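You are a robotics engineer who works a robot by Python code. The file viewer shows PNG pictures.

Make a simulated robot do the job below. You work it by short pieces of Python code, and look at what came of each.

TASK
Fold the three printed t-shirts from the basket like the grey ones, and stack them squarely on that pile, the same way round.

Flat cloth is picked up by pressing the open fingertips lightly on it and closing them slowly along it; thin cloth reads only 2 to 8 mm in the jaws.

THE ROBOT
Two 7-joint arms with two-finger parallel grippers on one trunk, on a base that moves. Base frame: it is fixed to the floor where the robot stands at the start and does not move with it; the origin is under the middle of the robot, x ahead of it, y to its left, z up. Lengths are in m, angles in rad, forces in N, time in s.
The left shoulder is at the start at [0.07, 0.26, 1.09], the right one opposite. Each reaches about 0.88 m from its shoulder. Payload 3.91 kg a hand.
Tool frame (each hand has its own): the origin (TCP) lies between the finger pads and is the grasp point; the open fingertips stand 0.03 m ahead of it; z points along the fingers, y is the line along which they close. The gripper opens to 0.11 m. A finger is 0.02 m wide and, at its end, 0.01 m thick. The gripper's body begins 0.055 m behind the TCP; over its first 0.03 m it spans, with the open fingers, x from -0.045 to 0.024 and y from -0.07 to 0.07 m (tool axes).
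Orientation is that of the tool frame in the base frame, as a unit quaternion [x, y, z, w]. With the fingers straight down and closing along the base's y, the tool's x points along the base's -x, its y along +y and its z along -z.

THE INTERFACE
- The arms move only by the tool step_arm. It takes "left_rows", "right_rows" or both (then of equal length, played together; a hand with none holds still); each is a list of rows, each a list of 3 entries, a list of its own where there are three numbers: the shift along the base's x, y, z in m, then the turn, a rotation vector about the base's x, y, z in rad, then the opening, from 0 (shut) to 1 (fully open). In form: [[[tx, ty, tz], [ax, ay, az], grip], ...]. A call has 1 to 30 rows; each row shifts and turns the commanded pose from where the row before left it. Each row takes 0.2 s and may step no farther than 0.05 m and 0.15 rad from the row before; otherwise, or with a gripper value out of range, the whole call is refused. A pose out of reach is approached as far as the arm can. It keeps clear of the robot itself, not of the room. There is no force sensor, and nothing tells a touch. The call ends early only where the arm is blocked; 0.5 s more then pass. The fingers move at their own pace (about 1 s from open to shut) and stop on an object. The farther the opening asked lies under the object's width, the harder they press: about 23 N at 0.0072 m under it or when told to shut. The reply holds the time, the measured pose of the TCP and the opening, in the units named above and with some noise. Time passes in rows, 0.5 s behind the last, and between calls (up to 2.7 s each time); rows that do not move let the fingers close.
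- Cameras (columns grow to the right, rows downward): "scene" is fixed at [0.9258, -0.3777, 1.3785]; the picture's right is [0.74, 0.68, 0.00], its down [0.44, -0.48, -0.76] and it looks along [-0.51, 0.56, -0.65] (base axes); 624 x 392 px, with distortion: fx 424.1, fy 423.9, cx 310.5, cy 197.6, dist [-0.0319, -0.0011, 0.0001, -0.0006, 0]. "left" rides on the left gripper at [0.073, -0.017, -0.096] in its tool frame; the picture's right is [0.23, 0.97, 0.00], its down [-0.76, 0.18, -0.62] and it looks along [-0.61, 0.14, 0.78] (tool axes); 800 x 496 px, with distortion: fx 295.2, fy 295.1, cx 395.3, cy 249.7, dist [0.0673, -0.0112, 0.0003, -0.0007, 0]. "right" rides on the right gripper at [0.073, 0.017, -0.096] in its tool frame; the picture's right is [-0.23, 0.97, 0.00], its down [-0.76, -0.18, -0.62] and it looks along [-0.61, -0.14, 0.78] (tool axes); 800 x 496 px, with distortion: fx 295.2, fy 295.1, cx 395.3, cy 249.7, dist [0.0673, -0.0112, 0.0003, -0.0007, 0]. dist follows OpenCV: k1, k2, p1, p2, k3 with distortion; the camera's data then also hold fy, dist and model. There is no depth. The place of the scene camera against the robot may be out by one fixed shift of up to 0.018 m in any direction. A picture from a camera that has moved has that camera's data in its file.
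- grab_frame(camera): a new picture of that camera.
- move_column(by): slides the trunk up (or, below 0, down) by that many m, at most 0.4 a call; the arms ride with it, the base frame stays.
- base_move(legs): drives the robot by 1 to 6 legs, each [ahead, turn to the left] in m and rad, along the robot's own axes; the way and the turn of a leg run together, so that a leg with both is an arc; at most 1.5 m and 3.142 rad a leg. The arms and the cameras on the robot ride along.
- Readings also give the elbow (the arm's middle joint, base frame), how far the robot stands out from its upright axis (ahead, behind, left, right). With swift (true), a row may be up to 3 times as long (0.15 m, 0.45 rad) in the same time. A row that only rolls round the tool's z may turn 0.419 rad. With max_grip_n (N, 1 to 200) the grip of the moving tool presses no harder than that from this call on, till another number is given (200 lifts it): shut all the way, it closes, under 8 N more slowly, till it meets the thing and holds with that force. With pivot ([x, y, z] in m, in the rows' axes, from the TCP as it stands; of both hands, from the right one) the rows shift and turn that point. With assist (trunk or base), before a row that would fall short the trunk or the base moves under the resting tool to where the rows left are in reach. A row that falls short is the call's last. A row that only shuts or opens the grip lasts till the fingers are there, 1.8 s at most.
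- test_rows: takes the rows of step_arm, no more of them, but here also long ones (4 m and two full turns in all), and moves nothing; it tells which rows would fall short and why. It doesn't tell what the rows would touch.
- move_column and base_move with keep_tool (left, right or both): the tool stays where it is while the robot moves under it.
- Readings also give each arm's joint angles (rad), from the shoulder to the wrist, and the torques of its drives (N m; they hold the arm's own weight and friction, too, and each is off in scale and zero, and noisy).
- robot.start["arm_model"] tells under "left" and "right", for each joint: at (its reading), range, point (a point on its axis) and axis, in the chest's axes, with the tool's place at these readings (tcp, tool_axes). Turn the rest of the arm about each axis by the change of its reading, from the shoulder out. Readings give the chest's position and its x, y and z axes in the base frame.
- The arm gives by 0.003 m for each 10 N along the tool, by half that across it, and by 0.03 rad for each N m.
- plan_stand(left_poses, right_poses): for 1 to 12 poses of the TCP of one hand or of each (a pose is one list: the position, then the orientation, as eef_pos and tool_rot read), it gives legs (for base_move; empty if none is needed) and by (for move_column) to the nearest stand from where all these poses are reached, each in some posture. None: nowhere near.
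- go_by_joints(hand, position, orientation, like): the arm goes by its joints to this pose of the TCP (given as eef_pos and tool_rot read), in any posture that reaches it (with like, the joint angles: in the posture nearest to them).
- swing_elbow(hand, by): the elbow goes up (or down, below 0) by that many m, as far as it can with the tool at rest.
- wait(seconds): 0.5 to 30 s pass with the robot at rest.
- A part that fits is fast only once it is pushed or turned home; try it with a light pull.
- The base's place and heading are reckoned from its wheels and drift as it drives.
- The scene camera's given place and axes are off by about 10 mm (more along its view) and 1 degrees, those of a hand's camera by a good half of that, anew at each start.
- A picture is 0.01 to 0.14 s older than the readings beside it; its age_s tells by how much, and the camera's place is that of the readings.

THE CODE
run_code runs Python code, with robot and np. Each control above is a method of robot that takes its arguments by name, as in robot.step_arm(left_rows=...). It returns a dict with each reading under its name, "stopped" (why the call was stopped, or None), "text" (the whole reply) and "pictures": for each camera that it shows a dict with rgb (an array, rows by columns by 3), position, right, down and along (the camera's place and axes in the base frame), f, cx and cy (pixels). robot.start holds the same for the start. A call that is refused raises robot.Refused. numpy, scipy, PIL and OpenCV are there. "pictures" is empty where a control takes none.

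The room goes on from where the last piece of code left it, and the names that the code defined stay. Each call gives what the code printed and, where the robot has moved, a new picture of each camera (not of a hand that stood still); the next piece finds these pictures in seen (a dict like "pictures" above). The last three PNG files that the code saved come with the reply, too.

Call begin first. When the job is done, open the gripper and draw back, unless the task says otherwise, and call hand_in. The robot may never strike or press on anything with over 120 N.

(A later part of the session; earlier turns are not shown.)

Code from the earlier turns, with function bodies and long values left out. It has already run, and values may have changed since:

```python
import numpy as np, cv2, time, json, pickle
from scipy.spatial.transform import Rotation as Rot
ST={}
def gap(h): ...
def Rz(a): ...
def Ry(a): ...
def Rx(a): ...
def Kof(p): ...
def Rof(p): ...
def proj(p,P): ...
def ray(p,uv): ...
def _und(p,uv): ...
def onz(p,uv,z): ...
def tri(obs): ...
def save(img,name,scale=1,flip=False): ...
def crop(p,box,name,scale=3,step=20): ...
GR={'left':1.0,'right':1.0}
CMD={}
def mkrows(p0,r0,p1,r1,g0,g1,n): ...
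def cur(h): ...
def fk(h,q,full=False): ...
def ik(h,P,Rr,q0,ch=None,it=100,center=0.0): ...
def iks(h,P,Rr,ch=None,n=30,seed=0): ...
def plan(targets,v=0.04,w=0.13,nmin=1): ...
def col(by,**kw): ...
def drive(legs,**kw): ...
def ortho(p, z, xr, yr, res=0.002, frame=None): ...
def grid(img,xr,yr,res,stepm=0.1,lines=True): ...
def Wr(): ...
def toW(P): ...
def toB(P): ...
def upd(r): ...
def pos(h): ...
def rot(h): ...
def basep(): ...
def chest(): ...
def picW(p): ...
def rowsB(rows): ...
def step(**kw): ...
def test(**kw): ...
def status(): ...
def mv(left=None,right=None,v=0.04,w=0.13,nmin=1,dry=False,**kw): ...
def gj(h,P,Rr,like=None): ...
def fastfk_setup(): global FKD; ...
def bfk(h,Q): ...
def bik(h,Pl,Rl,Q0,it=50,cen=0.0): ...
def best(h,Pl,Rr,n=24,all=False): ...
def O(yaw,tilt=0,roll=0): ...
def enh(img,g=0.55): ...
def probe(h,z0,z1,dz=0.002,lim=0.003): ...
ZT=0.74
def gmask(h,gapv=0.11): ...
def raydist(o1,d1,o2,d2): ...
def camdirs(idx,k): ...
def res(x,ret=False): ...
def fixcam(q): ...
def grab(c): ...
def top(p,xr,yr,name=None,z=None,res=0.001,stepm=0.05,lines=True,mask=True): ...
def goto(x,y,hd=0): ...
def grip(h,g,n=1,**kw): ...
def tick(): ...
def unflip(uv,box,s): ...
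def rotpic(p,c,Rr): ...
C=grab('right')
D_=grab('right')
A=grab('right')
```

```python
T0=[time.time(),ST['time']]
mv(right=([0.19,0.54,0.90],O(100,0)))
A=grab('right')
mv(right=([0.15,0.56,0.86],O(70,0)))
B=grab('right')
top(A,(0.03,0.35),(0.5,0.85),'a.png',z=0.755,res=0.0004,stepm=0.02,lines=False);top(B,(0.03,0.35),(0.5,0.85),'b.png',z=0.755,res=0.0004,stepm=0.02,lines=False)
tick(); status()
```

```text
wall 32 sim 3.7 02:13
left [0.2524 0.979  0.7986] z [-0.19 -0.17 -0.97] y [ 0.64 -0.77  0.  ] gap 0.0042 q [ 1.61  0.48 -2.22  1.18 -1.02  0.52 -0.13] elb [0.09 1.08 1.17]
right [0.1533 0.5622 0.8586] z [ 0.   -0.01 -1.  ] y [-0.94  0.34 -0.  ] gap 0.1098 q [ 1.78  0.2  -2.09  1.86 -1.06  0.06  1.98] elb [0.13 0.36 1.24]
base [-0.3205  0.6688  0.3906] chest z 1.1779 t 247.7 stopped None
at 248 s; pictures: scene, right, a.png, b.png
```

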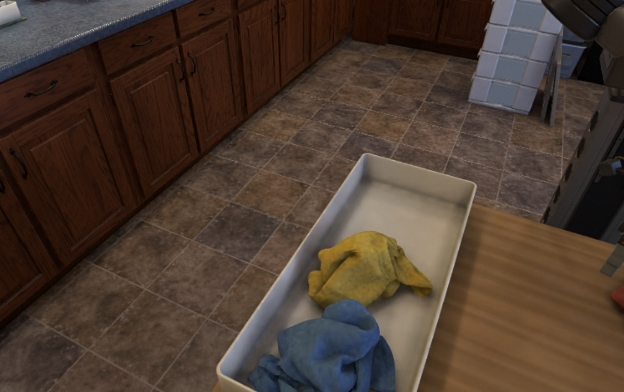

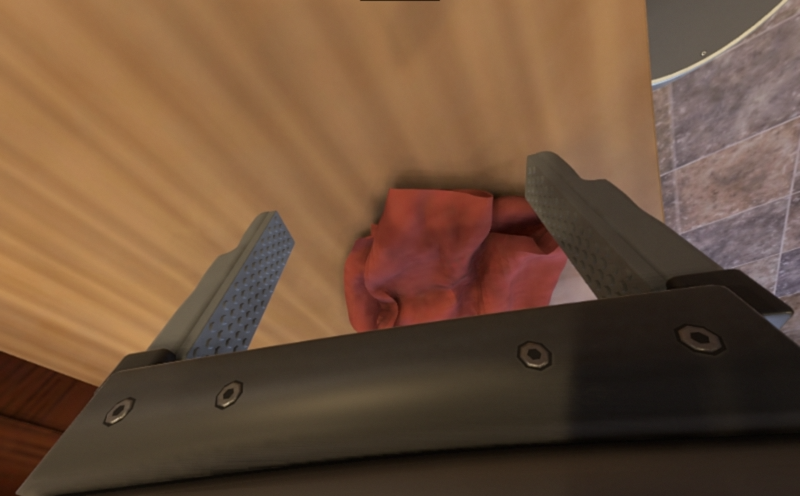

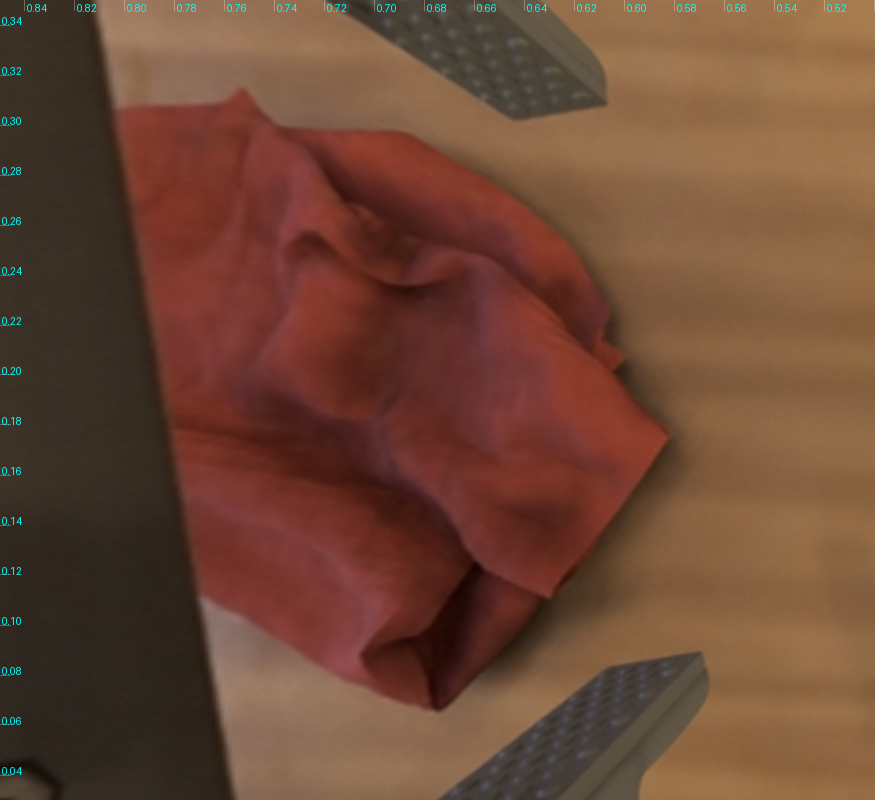

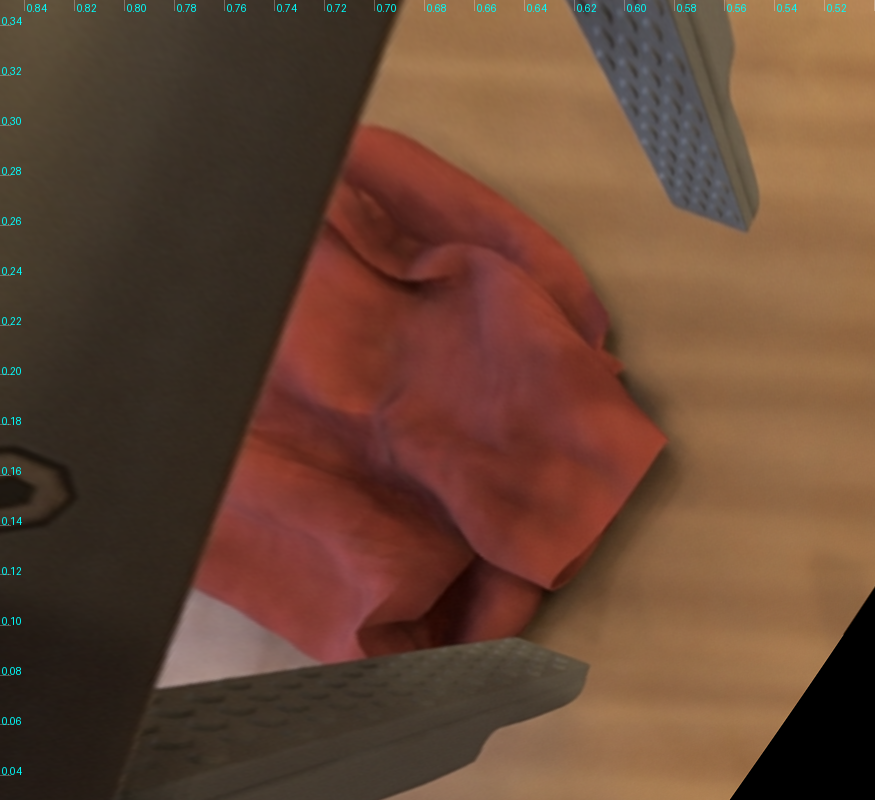

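```python
T0=[time.time(),ST['time']]
mv(right=([0.16,0.602,0.81],O(54,0),0.62))
mv(right=([0.16,0.602,0.773],),v=0.015)
print(pos('right'))
grip('right',0,7)
mv(right=([0.19,0.59,0.86],),v=0.02)
A=grab('left')
tick(); status()
```

```text
[0.1616 0.6045 0.7747]
gap [0.0047]
wall 52 sim 6.6 02:14
left [0.252  0.979  0.7989] z [-0.19 -0.17 -0.97] y [ 0.65 -0.76  0.  ] gap 0.0042 q [ 1.57  0.48 -2.18  1.14 -1.05  0.49 -0.16] elb [0.09 1.08 1.17]
right [0.1922 0.5927 0.8603] z [ 0.  0. -1.] y [-0.81  0.58  0.  ] gap 0.0044 q [ 1.7   0.13 -2.03  1.63 -1.12  0.11  2.12] elb [0.13 0.39 1.22]
base [-0.3206  0.6687  0.3906] chest z 1.1881 t 254.3 stopped None
at 254 s; pictures: scene, right
```

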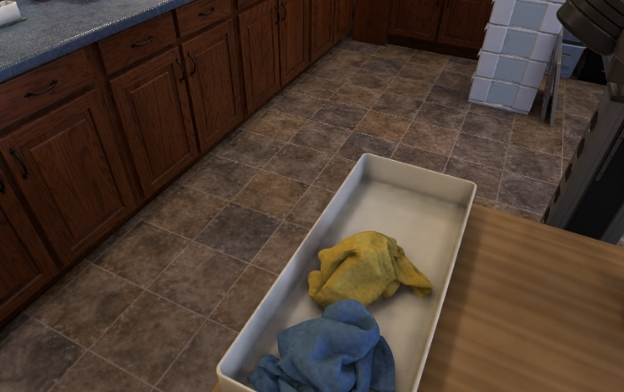

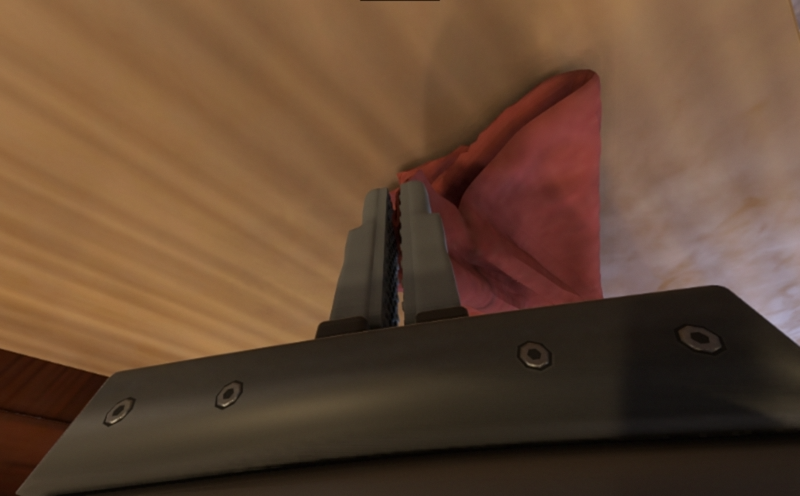

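```python
T0=[time.time(),ST['time']]
mv(left=([0.22,0.86,1.0],O(-120,15)),right=([0.22,0.47,1.0],O(75,10)),v=0.035)
mv(left=([0.22,0.86,1.22],O(-110,20)),right=([0.22,0.46,1.22],O(80,20)),v=0.045)
tick(); status()
```

```text
wall 49 sim 5.5 02:15
left [0.221  0.8614 1.2198] z [-0.12 -0.32 -0.94] y [ 0.94 -0.34  0.  ] gap 0.0042 q [ 2.39  0.37 -2.15  1.37 -1.26  1.07  0.65] elb [0.   1.04 1.43]
right [0.2209 0.4625 1.2204] z [ 0.06  0.33 -0.94] y [-0.98  0.18 -0.  ] gap 0.0045 q [ 2.38  0.54 -1.98  1.56 -1.24  0.81  1.32] elb [-0.01  0.24  1.42]
base [-0.3206  0.6687  0.3906] chest z 1.1787 t 259.8 stopped None
at 260 s; pictures: scene, right, left
```

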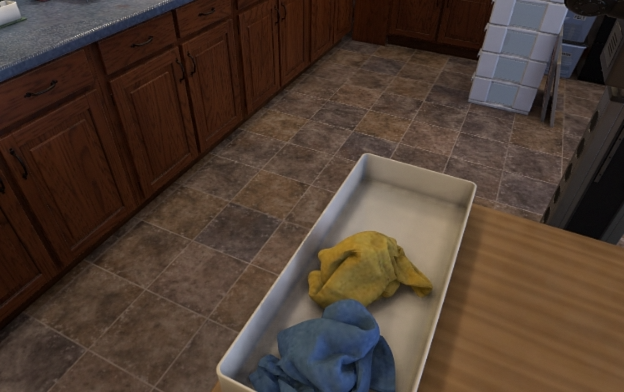

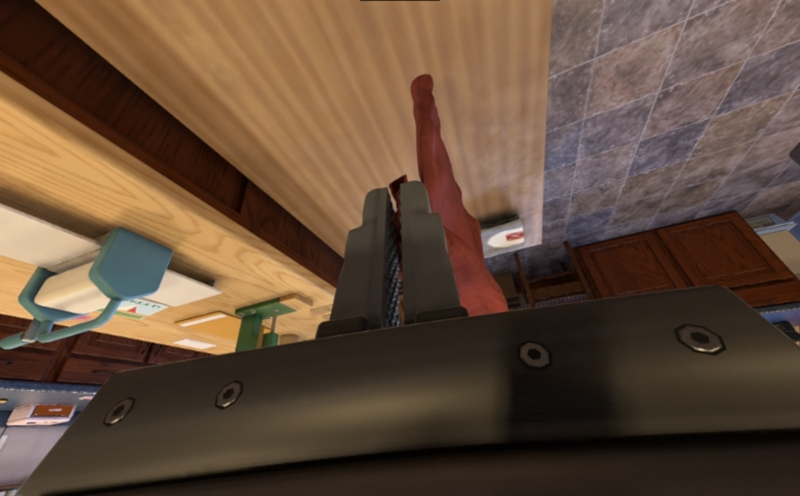

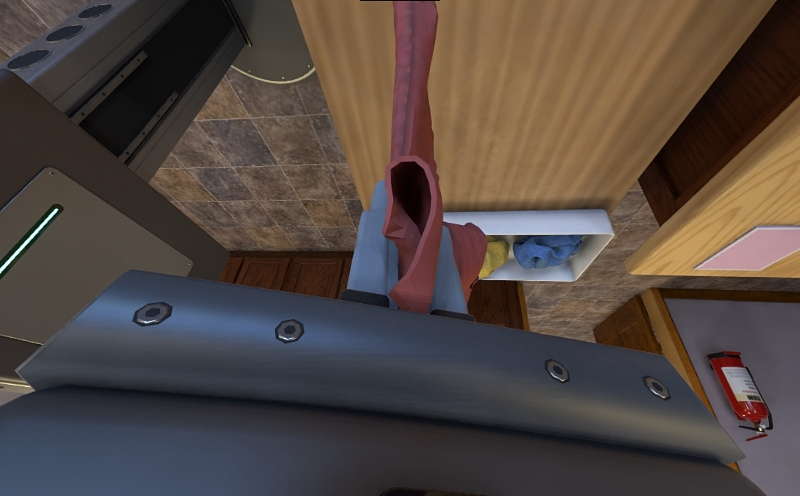

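```python
T0=[time.time(),ST['time']]
A=grab('right'); d=ray(A,(422,76))[0]; o=A['position']; print([ (o+d*(y-o[1])/d[1]).round(3) for y in (0.5,0.52,0.54)])
mv(left=([0.08,0.86,1.12],O(-100,15)),right=([0.08,0.46,1.12],O(90,15)),v=0.04)
mv(left=([0.32,0.86,0.90],O(-110,5)),right=([0.32,0.46,0.90],O(110,5)),v=0.035)
A=grab('left');B=grab('right')
top(A,(-0.05,0.65),(0.3,1.1),'a.png');top(B,(-0.05,0.65),(0.3,1.1),'b.png')
tick(); status()
```

```text
[array([0.202, 0.5  , 1.05 ]), array([0.204, 0.52 , 1.014]), array([0.206, 0.54 , 0.979])]
wall 50 sim 6.1 02:17
left [0.3203 0.8601 0.9   ] z [-0.03 -0.08 -1.  ] y [ 0.94 -0.34 -0.  ] gap 0.0042 q [ 1.79  0.21 -2.23  1.12 -1.04  0.52  0.62] elb [0.12 0.98 1.24]
right [0.3198 0.4605 0.901 ] z [-0.03  0.08 -1.  ] y [-0.94 -0.34 -0.  ] gap 0.0044 q [ 1.8   0.25 -2.22  1.16 -1.04  0.5   0.62] elb [0.12 0.33 1.24]
base [-0.3206  0.6687  0.3906] chest z 1.1793 t 265.9 stopped None
at 266 s; pictures: scene, right, left, a.png, b.png
```

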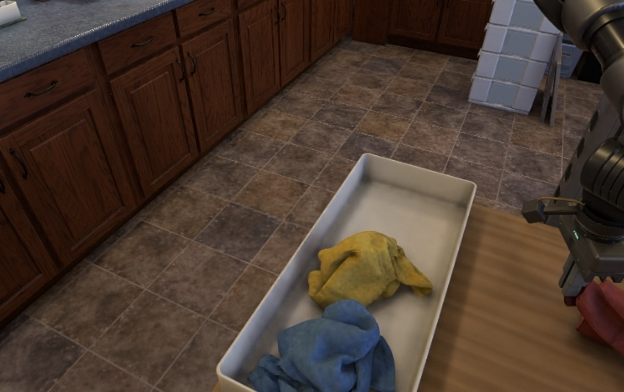

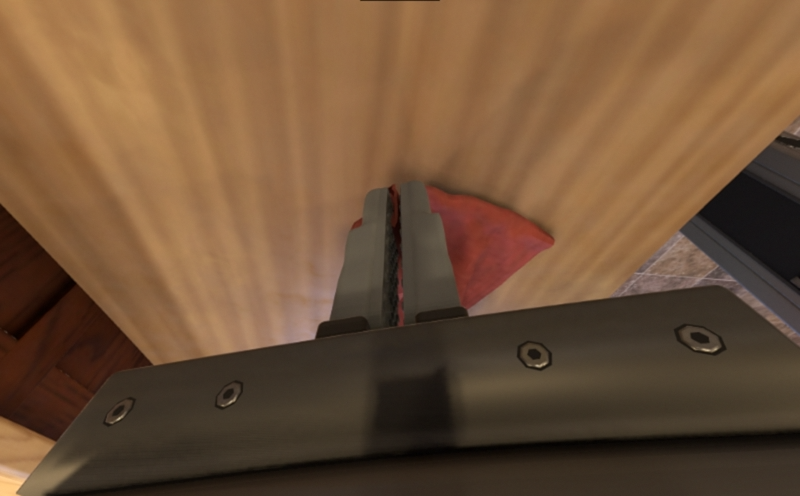

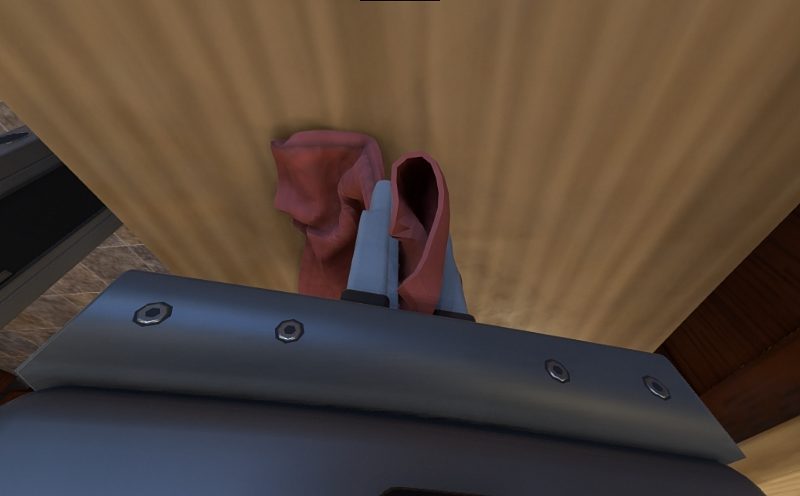

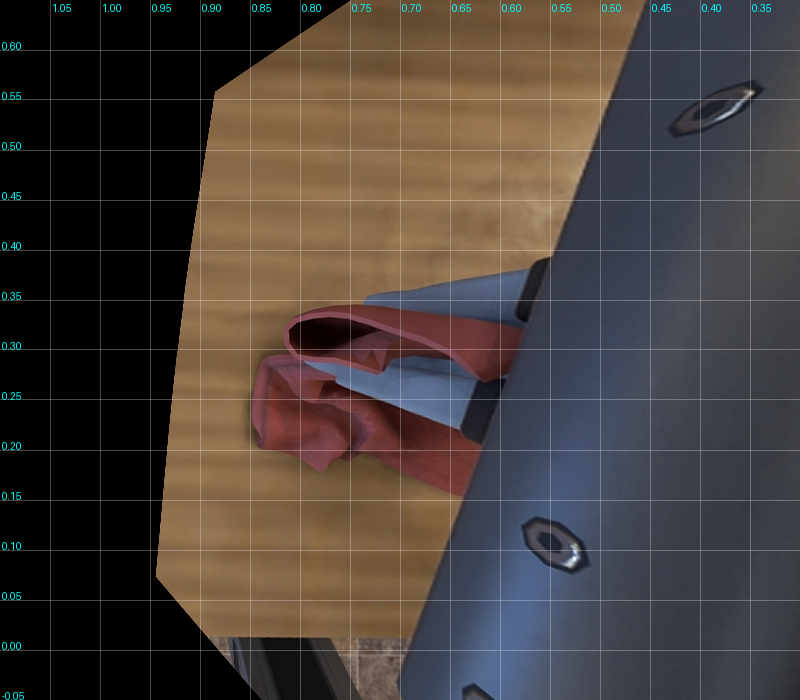

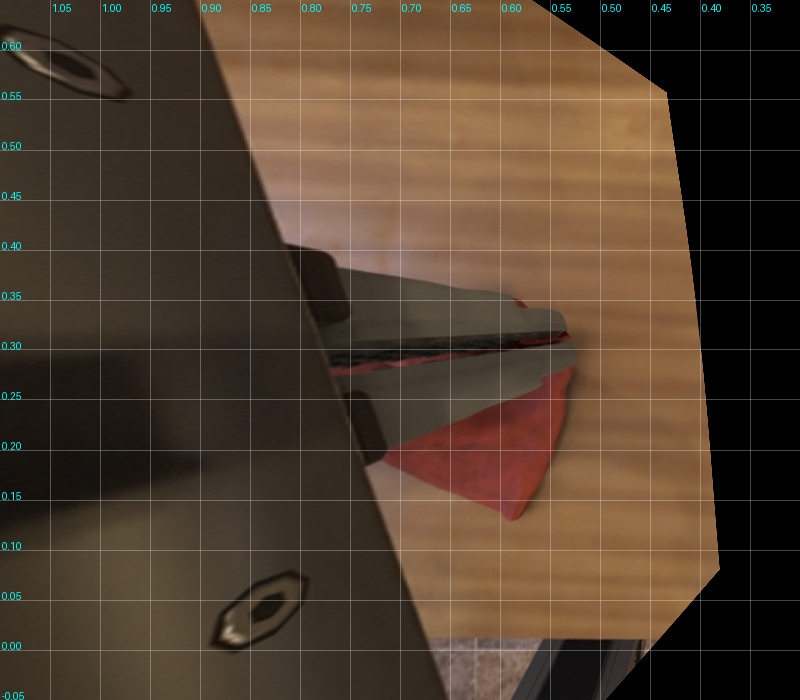

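```python
T0=[time.time(),ST['time']]
def path(left=None,right=None,v=0.04,w=0.13,dry=False,**kw):
    """waypoints lists of (p,R[,g]); one call (<=30 rows each chunk)"""
    W_={h:x for h,x in(('left',left),('right',right)) if x is not None}
    c={h:[np.array(cur(h)[0]),cur(h)[1],GR[h]] for h in W_}; rows={h:[] for h in W_}
    for i in range(len(next(iter(W_.values())))):
        n=1;S={}
        for h in W_:
            p,r,g=(list(W_[h][i])+[None,None])[:3]
            p=c[h][0] if p is None else np.array(p,float); r=c[h][1] if r is None else r; g=c[h][2] if g is None else g
            S[h]=[p,r,g]; vv=v[i] if isinstance(v,(list,tuple)) else v
            n=max(n,int(np.ceil(np.linalg.norm(p-c[h][0])/vv-1e-6)),int(np.ceil((r*c[h][1].inv()).magnitude()/w-1e-6)))
        for h in W_:
            rows[h]+=mkrows(c[h][0],c[h][1],S[h][0],S[h][1],S[h][2],S[h][2],n); c[h]=S[h]
    N=len(next(iter(rows.values())))
    if dry:
        k=int(np.ceil(N/30)); R2={}
        for h in rows:
            R2[h+'_rows']=[]
            for i in range(0,N,k):
                ch=rows[h][i:i+k]; rr=Rot.identity()
                for x in ch: rr=Rot.from_rotvec(x[1])*rr
                R2[h+'_rows'].append([np.sum([x[0] for x in ch],0),rr.as_rotvec(),1])
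        t=test(**R2); print(N,'rows;',t); return t=='every row is in reach'
    for i in range(0,N,30):
        r=step(**{h+'_rows':x[i:i+30] for h,x in rows.items()},**kw)
        if r['stopped'] or 'short' in r['text']: 
            print([l for l in r['text'].split('\n') if 'short' in l]); break
    ok=True
    for h in W_:
        p,rr,g=c[h]; GR[h]=g; e=np.linalg.norm(pos(h)-p); er=(rot(h)*rr.inv()).magnitude(); CMD[h]=(p,rr)
        if r['stopped'] or e>0.012 or er>0.06: CMD.pop(h); ok=False
        if e>0.006 or er>0.04: print('  off',h,(pos(h)-p).round(4),round(er,3))
    return ok
def both(pts,yl,yr,Rl,Rr):
    return dict(left=[([x,yl,z],Ry(-a)*Rl) for x,z,a in pts],right=[([x,yr,z],Ry(-a)*Rr) for x,z,a in pts])
P=both([(0.33,1.12,15),(0.47,1.12,35),(0.46,1.05,35),(0.30,0.90,15),(0.15,0.81,0),(0.07,0.79,0)],0.865,0.455,O(-90,10),O(90,10))
if path(**P,dry=True):
    path(**P,v=0.035)
tick(); status()
```

```text
26 rows; every row is in reach
wall 61 sim 9.2 02:18
left [0.0721 0.8635 0.7884] z [-0.   -0.17 -0.98] y [ 1.  0. -0.] gap 0.0042 q [ 1.55  0.59 -2.13  2.13 -0.9  -0.28  1.41] elb [0.07 1.12 1.16]
right [0.0734 0.4561 0.7899] z [-0.    0.17 -0.98] y [-1.  0.  0.] gap 0.0044 q [ 1.56  0.63 -2.15  2.14 -0.88 -0.28  1.38] elb [0.07 0.2  1.17]
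base [-0.3206  0.6687  0.3906] chest z 1.1871 t 275.1 stopped None
at 275 s; pictures: scene, right, left
```

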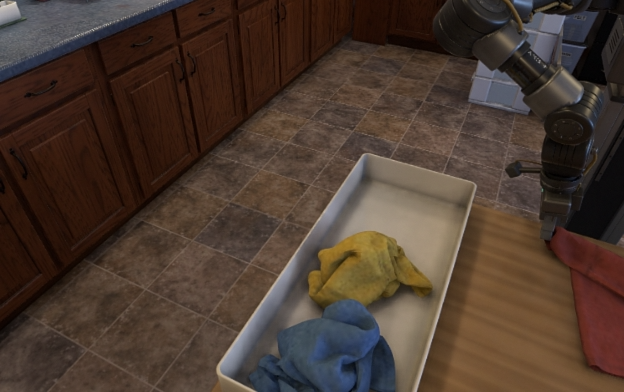

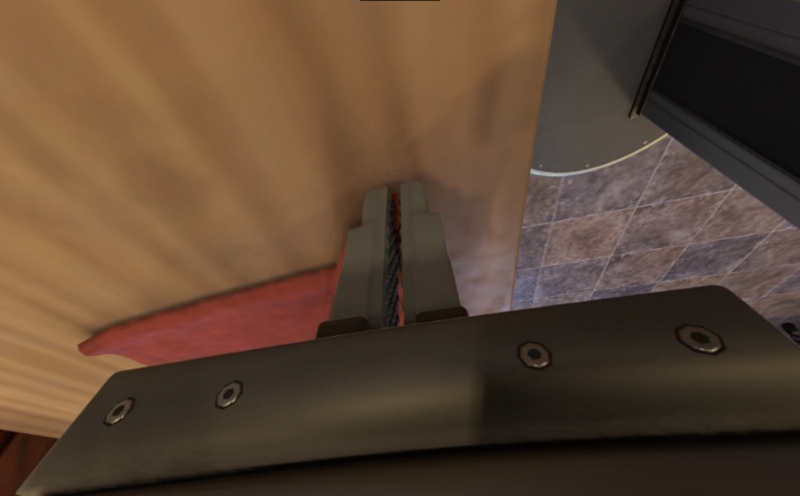

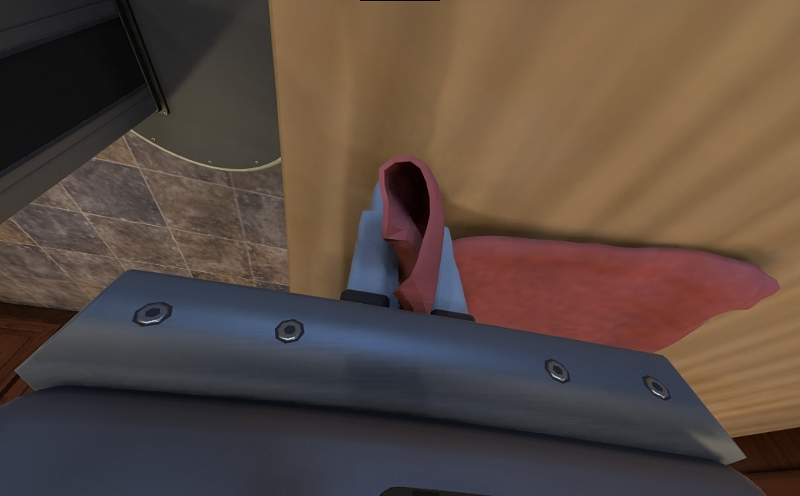

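```python
T0=[time.time(),ST['time']]
grip(['left','right'],0.5)
def survey(name='a.png',yc=0.66,xr=(-0.05,0.6),z=1.10,x=0.22,dy=0.17,yr=None,res=0.0007,pre=None):
    global A,B
    Lw=[([x,yc+dy,z],O(-100,-8),1.0)];Rw=[([x,yc-dy,z],O(100,-8),1.0)]
    if pre: Lw=[pre[0]]+Lw; Rw=[pre[1]]+Rw
    path(left=Lw,right=Rw,v=0.048,w=0.145)
    A=grab('left');B=grab('right'); yr=yr or (yc-0.36,yc+0.36)
    top([A,B],xr,yr,name,res=res)
survey(pre=[([0.07,0.90,0.86],),([0.07,0.42,0.86],)])
tick(); status()
```

```text
gap [0.0548, 0.0553]
wall 19 sim 3.4 02:19
left [0.2207 0.8289 1.1003] z [ 0.02  0.14 -0.99] y [ 0.99 -0.17 -0.  ] gap 0.1098 q [ 2.28  0.17 -2.18  1.61 -1.24  0.63  1.12] elb [0.04 0.96 1.41]
right [0.223  0.4914 1.1007] z [ 0.02 -0.14 -0.99] y [-0.98 -0.18  0.  ] gap 0.1101 q [ 2.28  0.21 -2.17  1.63 -1.26  0.61  1.1 ] elb [0.05 0.35 1.41]
base [-0.3206  0.6687  0.3906] chest z 1.1794 t 278.5 stopped None
at 279 s; pictures: scene, right, left, a.png
```

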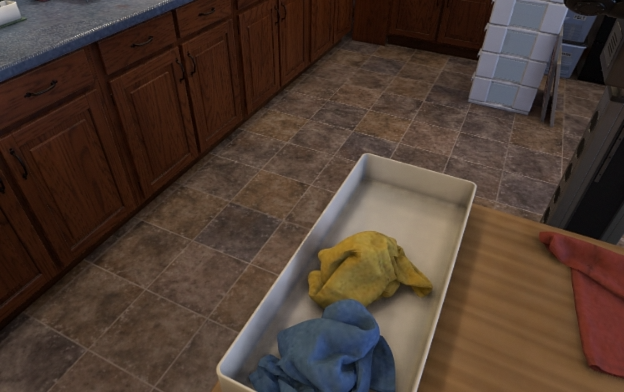

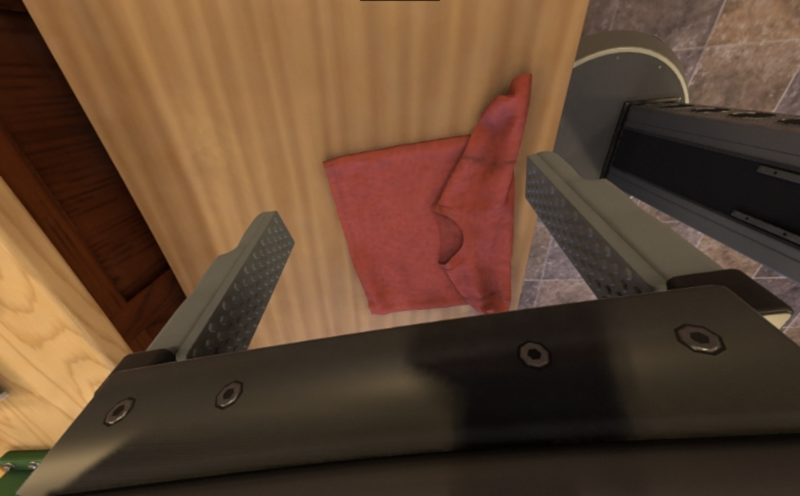

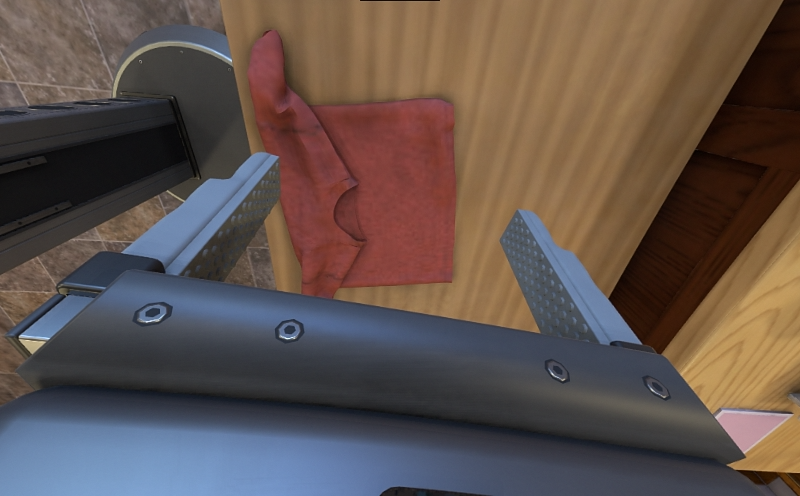

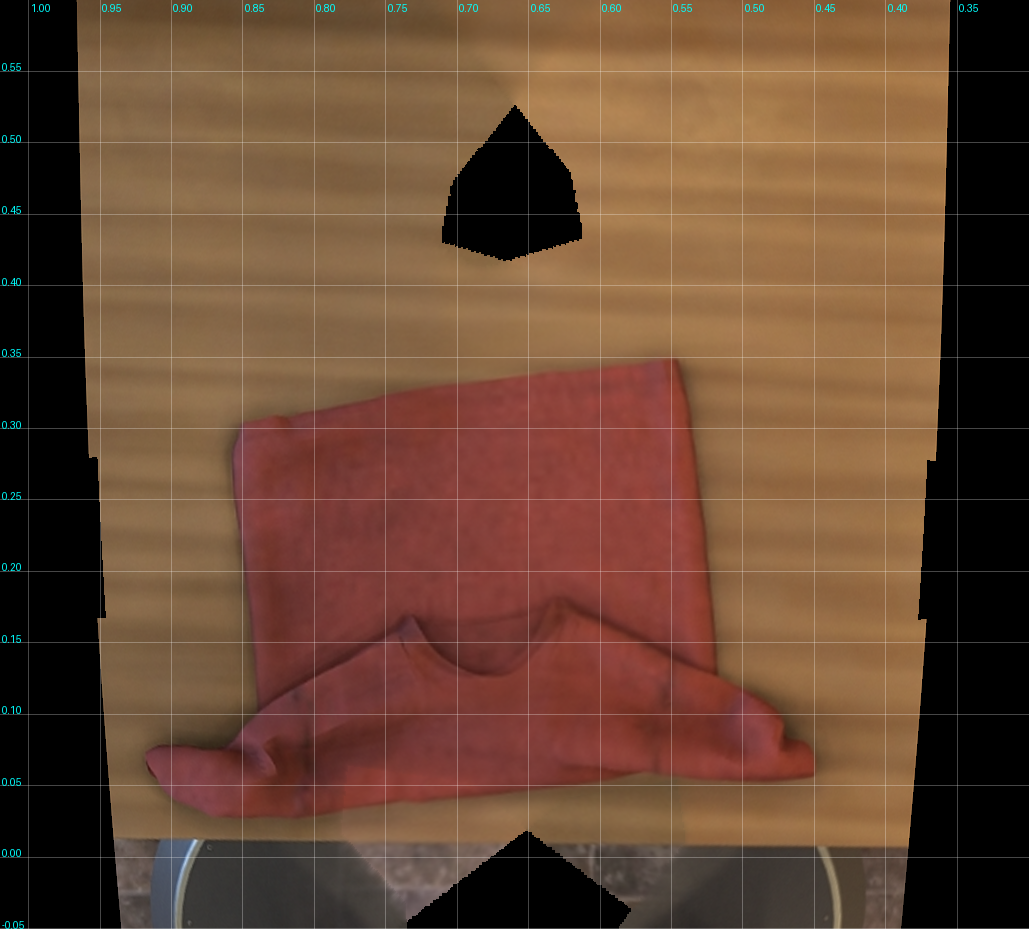

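```python
T0=[time.time(),ST['time']]
def tipz(R,g):
    m=R.as_matrix(); w=g*0.055
    return min((m@np.array([sx*0.01,sy*(w+o),0.03]))[2] for sx in(-1,1) for sy in(-1,1) for o in (0,0.01))
def pinch(T,g=0.45,zs=None,press=0.0015,n=7,hover=0.03):
    """T: hand->(xy of the fingertip centre,R). comes down from hover height"""
    up={};dn={}
    for h,(xy,R) in T.items():
        zz=(zs[h] if isinstance(zs,dict) else zs) if zs is not None else ZT
        gg=g[h] if isinstance(g,dict) else g
        t=R.as_matrix()[:,2]*0.03; P=np.array([xy[0]-t[0],xy[1]-t[1],zz-tipz(R,gg)-press]); dn[h]=P
        up[h]=[(P+[0,0,hover+0.03],R,gg),(P+[0,0,0.012],R,gg)]
    if not path(**up,v=[0.048,0.02],w=0.145): print('approach failed'); return False
    for h in T: CMD[h]=(pos(h),T[h][1])
    path(**{h:[(dn[h],T[h][1])] for h in T},v=0.007)
    print({h:(pos(h)-dn[h]).round(4) for h in T})
    hs=list(T); rows={x+'_rows':[[[0,0,0],[0,0,0],GR[x]*(1-(i+1)/n)] for i in range(n)]+[[[0,0,0],[0,0,0],0]] for x in hs}
    step(**rows)
    for x in hs: GR[x]=0.0
    print('gap',{h:gap(h) for h in hs}); return True
col(-0.12)
pinch({'left':((0.297,0.825),O(-97,0)),'right':((0.333,0.572),O(83,0))},g=0.45)
path(left=[([0.28,0.82,0.82],)],right=[([0.315,0.57,0.82],)],v=0.02)
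tick(); status()
```

```text
{'left': array([-0.001 ,  0.0001,  0.0023]), 'right': array([-0.    , -0.0014,  0.0031])}
gap {'left': 0.0063, 'right': 0.0036}
wall 55 sim 13.9 02:21
left [0.2806 0.82   0.8225] z [-0.01 -0.01 -1.  ] y [ 0.99 -0.12 -0.  ] gap 0.0037 q [ 1.88  0.2  -2.13  1.37 -1.14  0.4   1.04] elb [0.11 0.98 1.16]
right [0.3155 0.5689 0.819 ] z [-0. -0. -1.] y [-0.99  0.12  0.  ] gap 0.0036 q [ 1.84  0.01 -2.18  1.08 -1.14  0.52  1.23] elb [0.12 0.43 1.15]
base [-0.3205  0.6688  0.3906] chest z 1.0622 t 292.4 stopped None
at 292 s; pictures: scene, right, left
```

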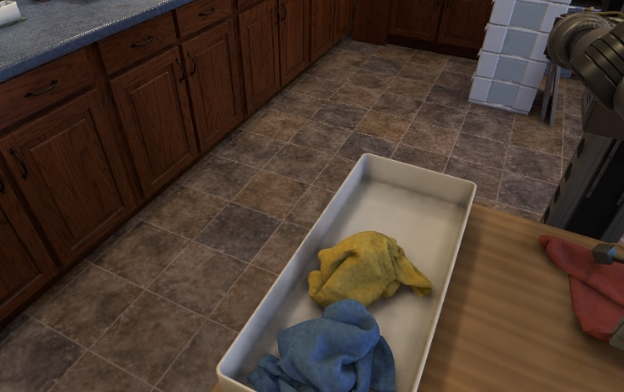

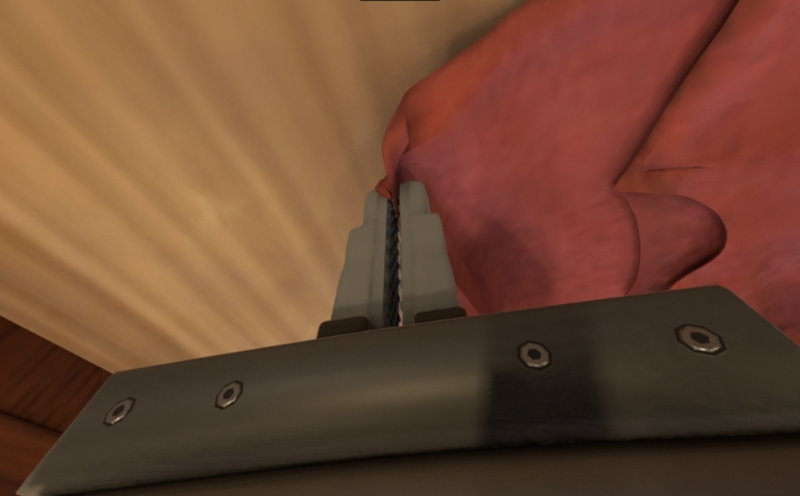

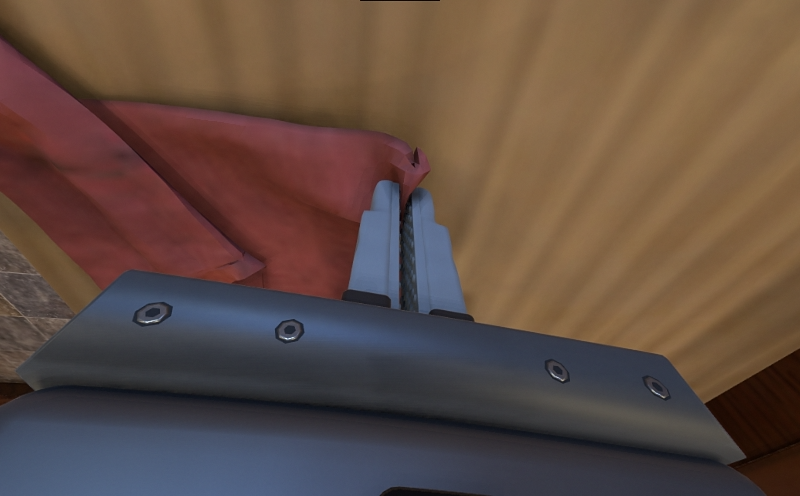

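```python
T0=[time.time(),ST['time']]
path(left=[([0.14,0.80,1.06],O(-90,5))],right=[([0.14,0.545,1.06],O(90,5))],v=0.04)
col(0.22)
P=dict(left=[([0.17,0.55,1.27],O(-90,25))],right=[([0.17,0.295,1.27],O(90,0))])
if path(**P,dry=True): path(**P)
S=grab('scene'); crop(S,(324,0,624,260),'a.png',3.5)
tick(); status()
```

```text
7 rows; every row is in reach
wall 40 sim 8.1 02:22
left [0.1706 0.5508 1.2717] z [-0.   -0.42 -0.91] y [ 1. -0. -0.] gap 0.0037 q [ 2.18 -0.03 -1.72  1.43 -0.96  0.62  1.75] elb [0.06 0.89 1.49]
right [0.1692 0.2953 1.2709] z [-0.  0. -1.] y [-1. -0.  0.] gap 0.0036 q [ 2.57  0.65 -2.37  1.73 -1.39  0.72  0.83] elb [-0.06  0.19  1.53]
base [-0.3206  0.6687  0.3906] chest z 1.2791 t 300.5 stopped None
at 301 s; pictures: scene, right, left, a.png
```

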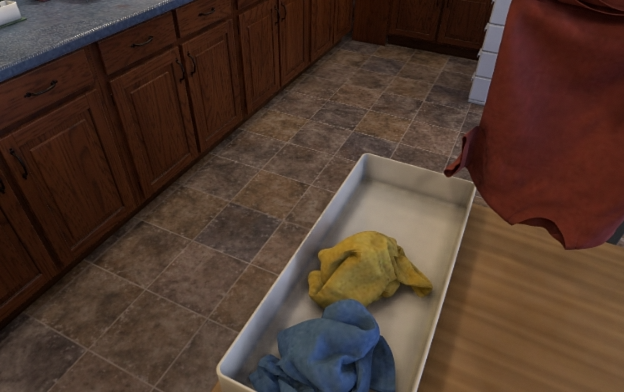

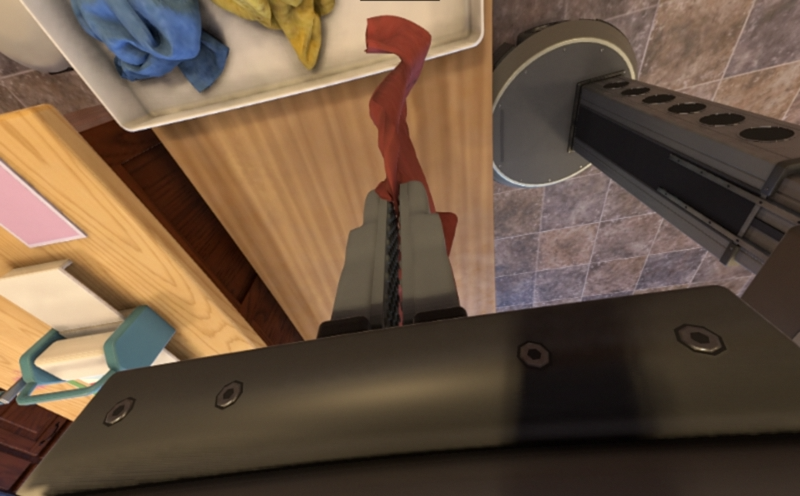

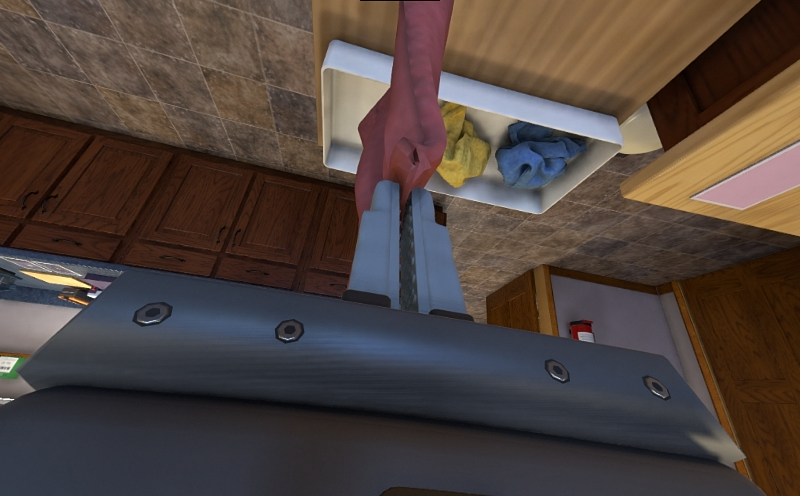

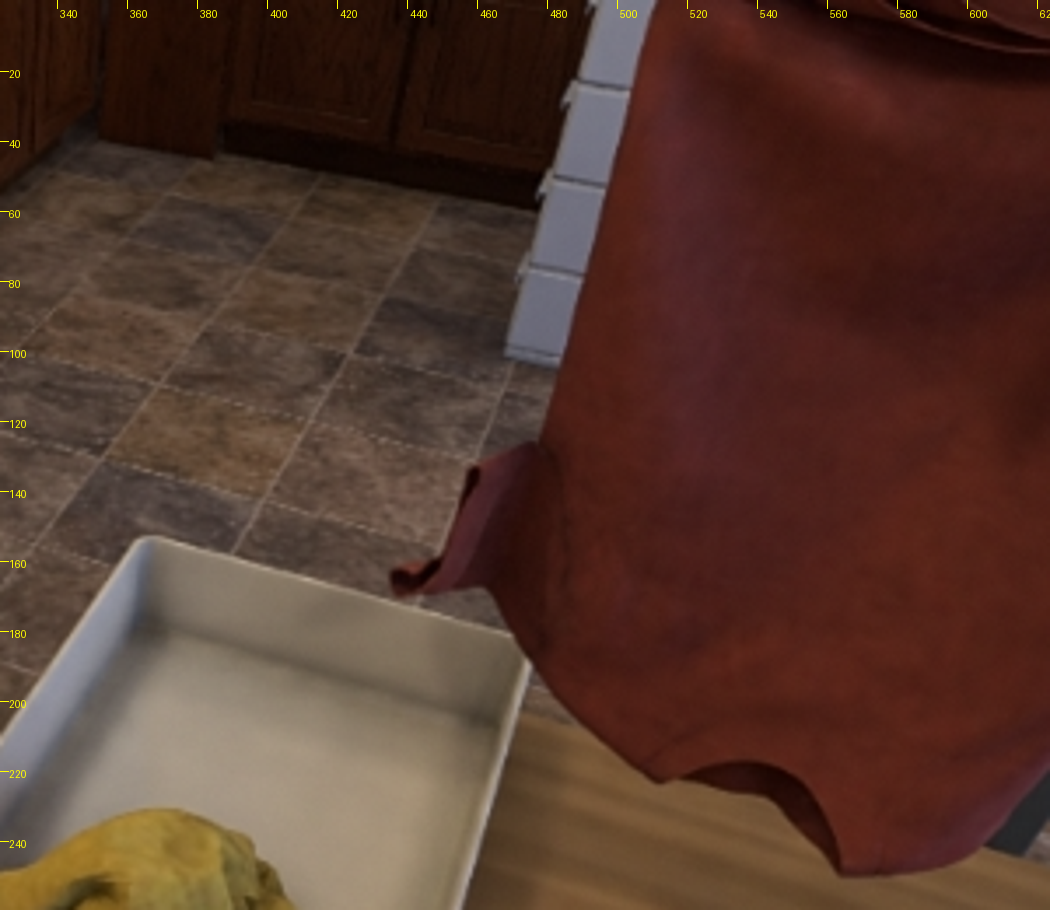

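```python
T0=[time.time(),ST['time']]
path(left=[([0.06,0.80,1.22],O(-90,8))],right=[([0.06,0.535,1.22],O(90,8))])
col(-0.2+0.0,keep_tool='both')
status()
P=both([(0.04,1.16,0),(0.12,1.05,0),(0.30,0.87,10),(0.40,0.80,25),(0.45,0.78,30)],0.80,0.535,O(-90,5),O(90,5))
if path(**P,dry=True):
    path(**P,v=0.035)
tick(); status()
```

```text
left [0.06   0.8022 1.2238] z [ 0.   -0.14 -0.99] y [1. 0. 0.] gap 0.0037 q [ 2.7   0.37 -1.82  1.74 -1.41  1.09  1.4 ] elb [-0.09  1.04  1.4 ]
right [0.0589 0.5348 1.2214] z [-0.    0.14 -0.99] y [-1. -0.  0.] gap 0.0036 q [ 2.8   0.35 -1.98  1.78 -1.21  1.15  1.49] elb [-0.11  0.3   1.42]
base [-0.3206  0.6687  0.3906] chest z 1.0793 t 309.7 stopped None
19 rows; every row is in reach
wall 63 sim 14.6 02:24
left [0.4514 0.7994 0.7767] z [ 0.49 -0.08 -0.87] y [0.87 0.   0.5 ] gap 0.0036 q [ 1.66  0.06 -2.25  0.88 -0.69  0.1   1.  ] elb [0.13 0.93 1.09]
right [0.4521 0.5339 0.7772] z [ 0.5   0.09 -0.86] y [-0.87 -0.01 -0.5 ] gap 0.0034 q [ 1.66  0.1  -2.2   0.92 -0.71  0.06  0.97] elb [0.13 0.4  1.09]
base [-0.3206  0.6687  0.3906] chest z 1.0741 t 315.1 stopped None
at 315 s; pictures: scene, right, left
```

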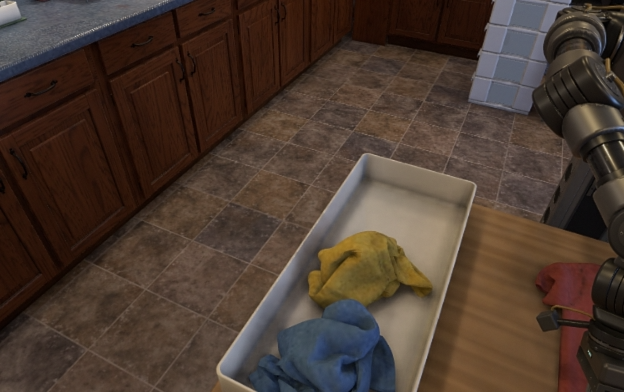

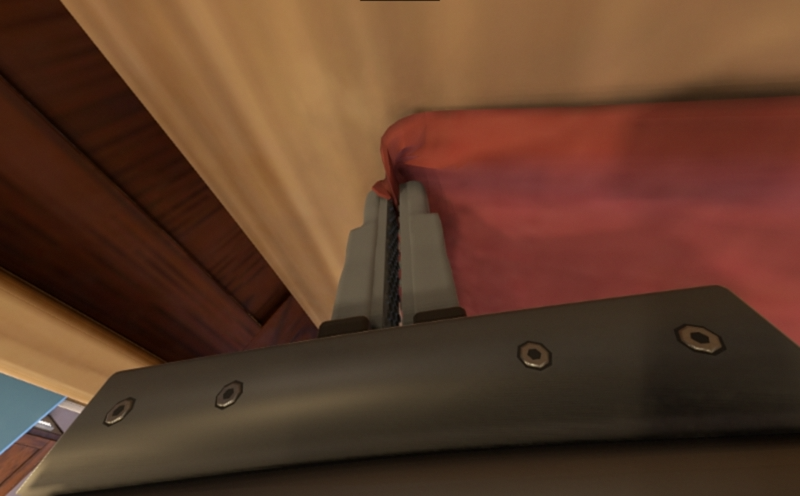

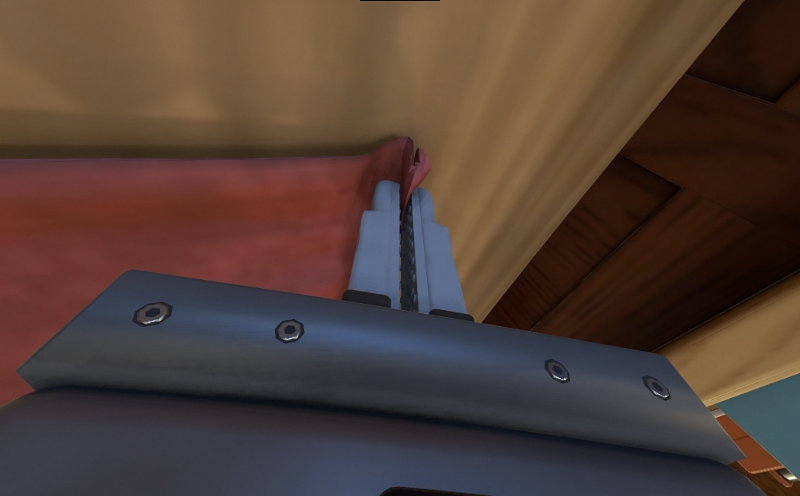

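```python
T0=[time.time(),ST['time']]
path(left=[([0.453,0.80,0.787],None,0.0),([0.453,0.80,0.79],None,0.3)],right=[([0.453,0.535,0.787],None,0.0),([0.453,0.535,0.79],None,0.3)])
survey(pre=[([0.43,0.80,0.86],),([0.43,0.535,0.86],)],x=0.25,z=1.08)
tick(); status()
```

```text
wall 31 sim 7.1 02:25
left [0.2491 0.8292 1.0794] z [ 0.03  0.13 -0.99] y [ 0.98 -0.17  0.  ] gap 0.1096 q [ 2.4   0.03 -2.34  1.31 -1.3   0.9   0.85] elb [0.02 0.92 1.34]
right [0.2514 0.489  1.0797] z [ 0.03 -0.13 -0.99] y [-0.98 -0.17 -0.01] gap 0.1102 q [ 2.41  0.08 -2.33  1.34 -1.32  0.86  0.83] elb [0.02 0.4  1.34]
base [-0.3206  0.6687  0.3906] chest z 1.0736 t 322.2 stopped None
at 322 s; pictures: scene, right, left, a.png
```

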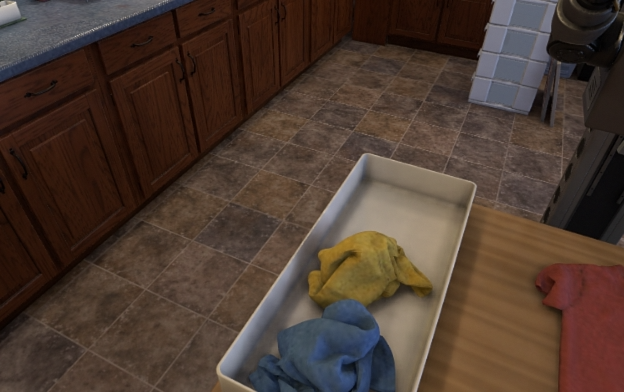

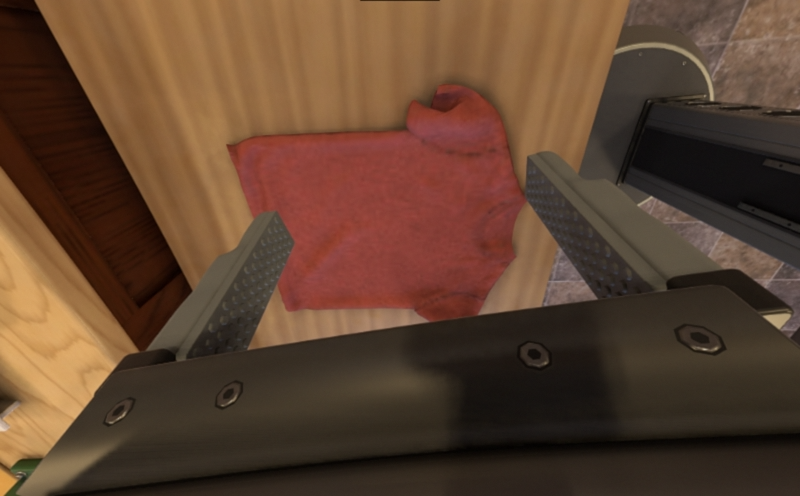

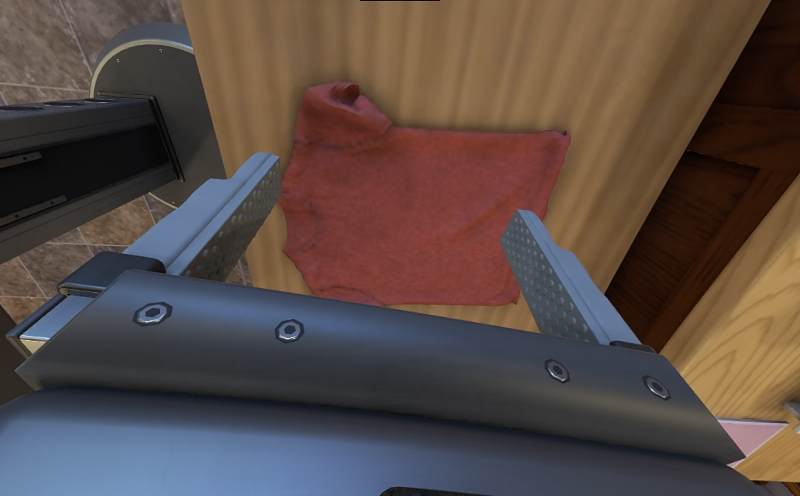

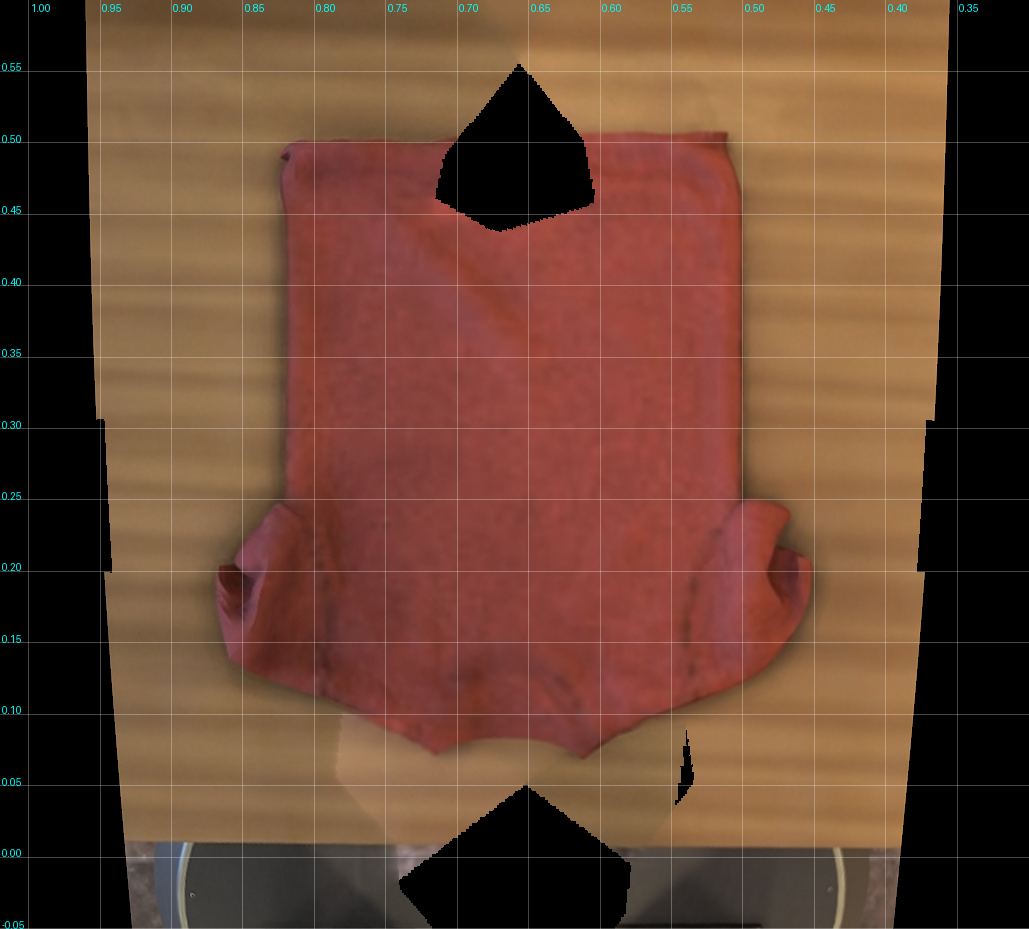

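```python
T0=[time.time(),ST['time']]
path(left=[([0.10,0.72,0.86],O(-60,0))],right=[([0.2,0.38,1.0],O(90,0))],v=0.048)
A=grab('left'); 
def stretch(img,lo=1,hi=99):
    g=img.astype(float); a,b=np.percentile(g,[lo,hi]); return np.clip((g-a)/(b-a)*255,0,255).astype(np.uint8)
save(stretch(A['rgb'][0:300,150:650]),'a.png',2.4,True)
g=S['rgb'][0:250,470:624].astype(float); g=cv2.GaussianBlur(g,(0,0),1.0); ratio=g[...,1]/(g[...,0]+1)
save(np.hstack([stretch(g),np.repeat(np.clip((ratio-0.25)/0.3*255,0,255).astype(np.uint8)[...,None],3,2)]),'b.png',3)
tick(); status()
```

```text
wall 5 sim 2.5 02:25
left [0.1    0.7185 0.8591] z [-0.01  0.   -1.  ] y [ 0.86  0.5  -0.  ] gap 0.1096 q [ 1.98  0.1  -1.92  2.02 -1.12  0.24  2.42] elb [0.1  0.94 1.21]
right [0.2024 0.3788 1.0003] z [ 0.  0. -1.] y [-1. -0. -0.] gap 0.1102 q [ 2.37  0.54 -2.26  1.77 -1.22  0.6   1.11] elb [0.   0.24 1.3 ]
base [-0.3206  0.6687  0.3906] chest z 1.0734 t 324.7 stopped None
at 325 s; pictures: scene, right, left, a.png, b.png
```

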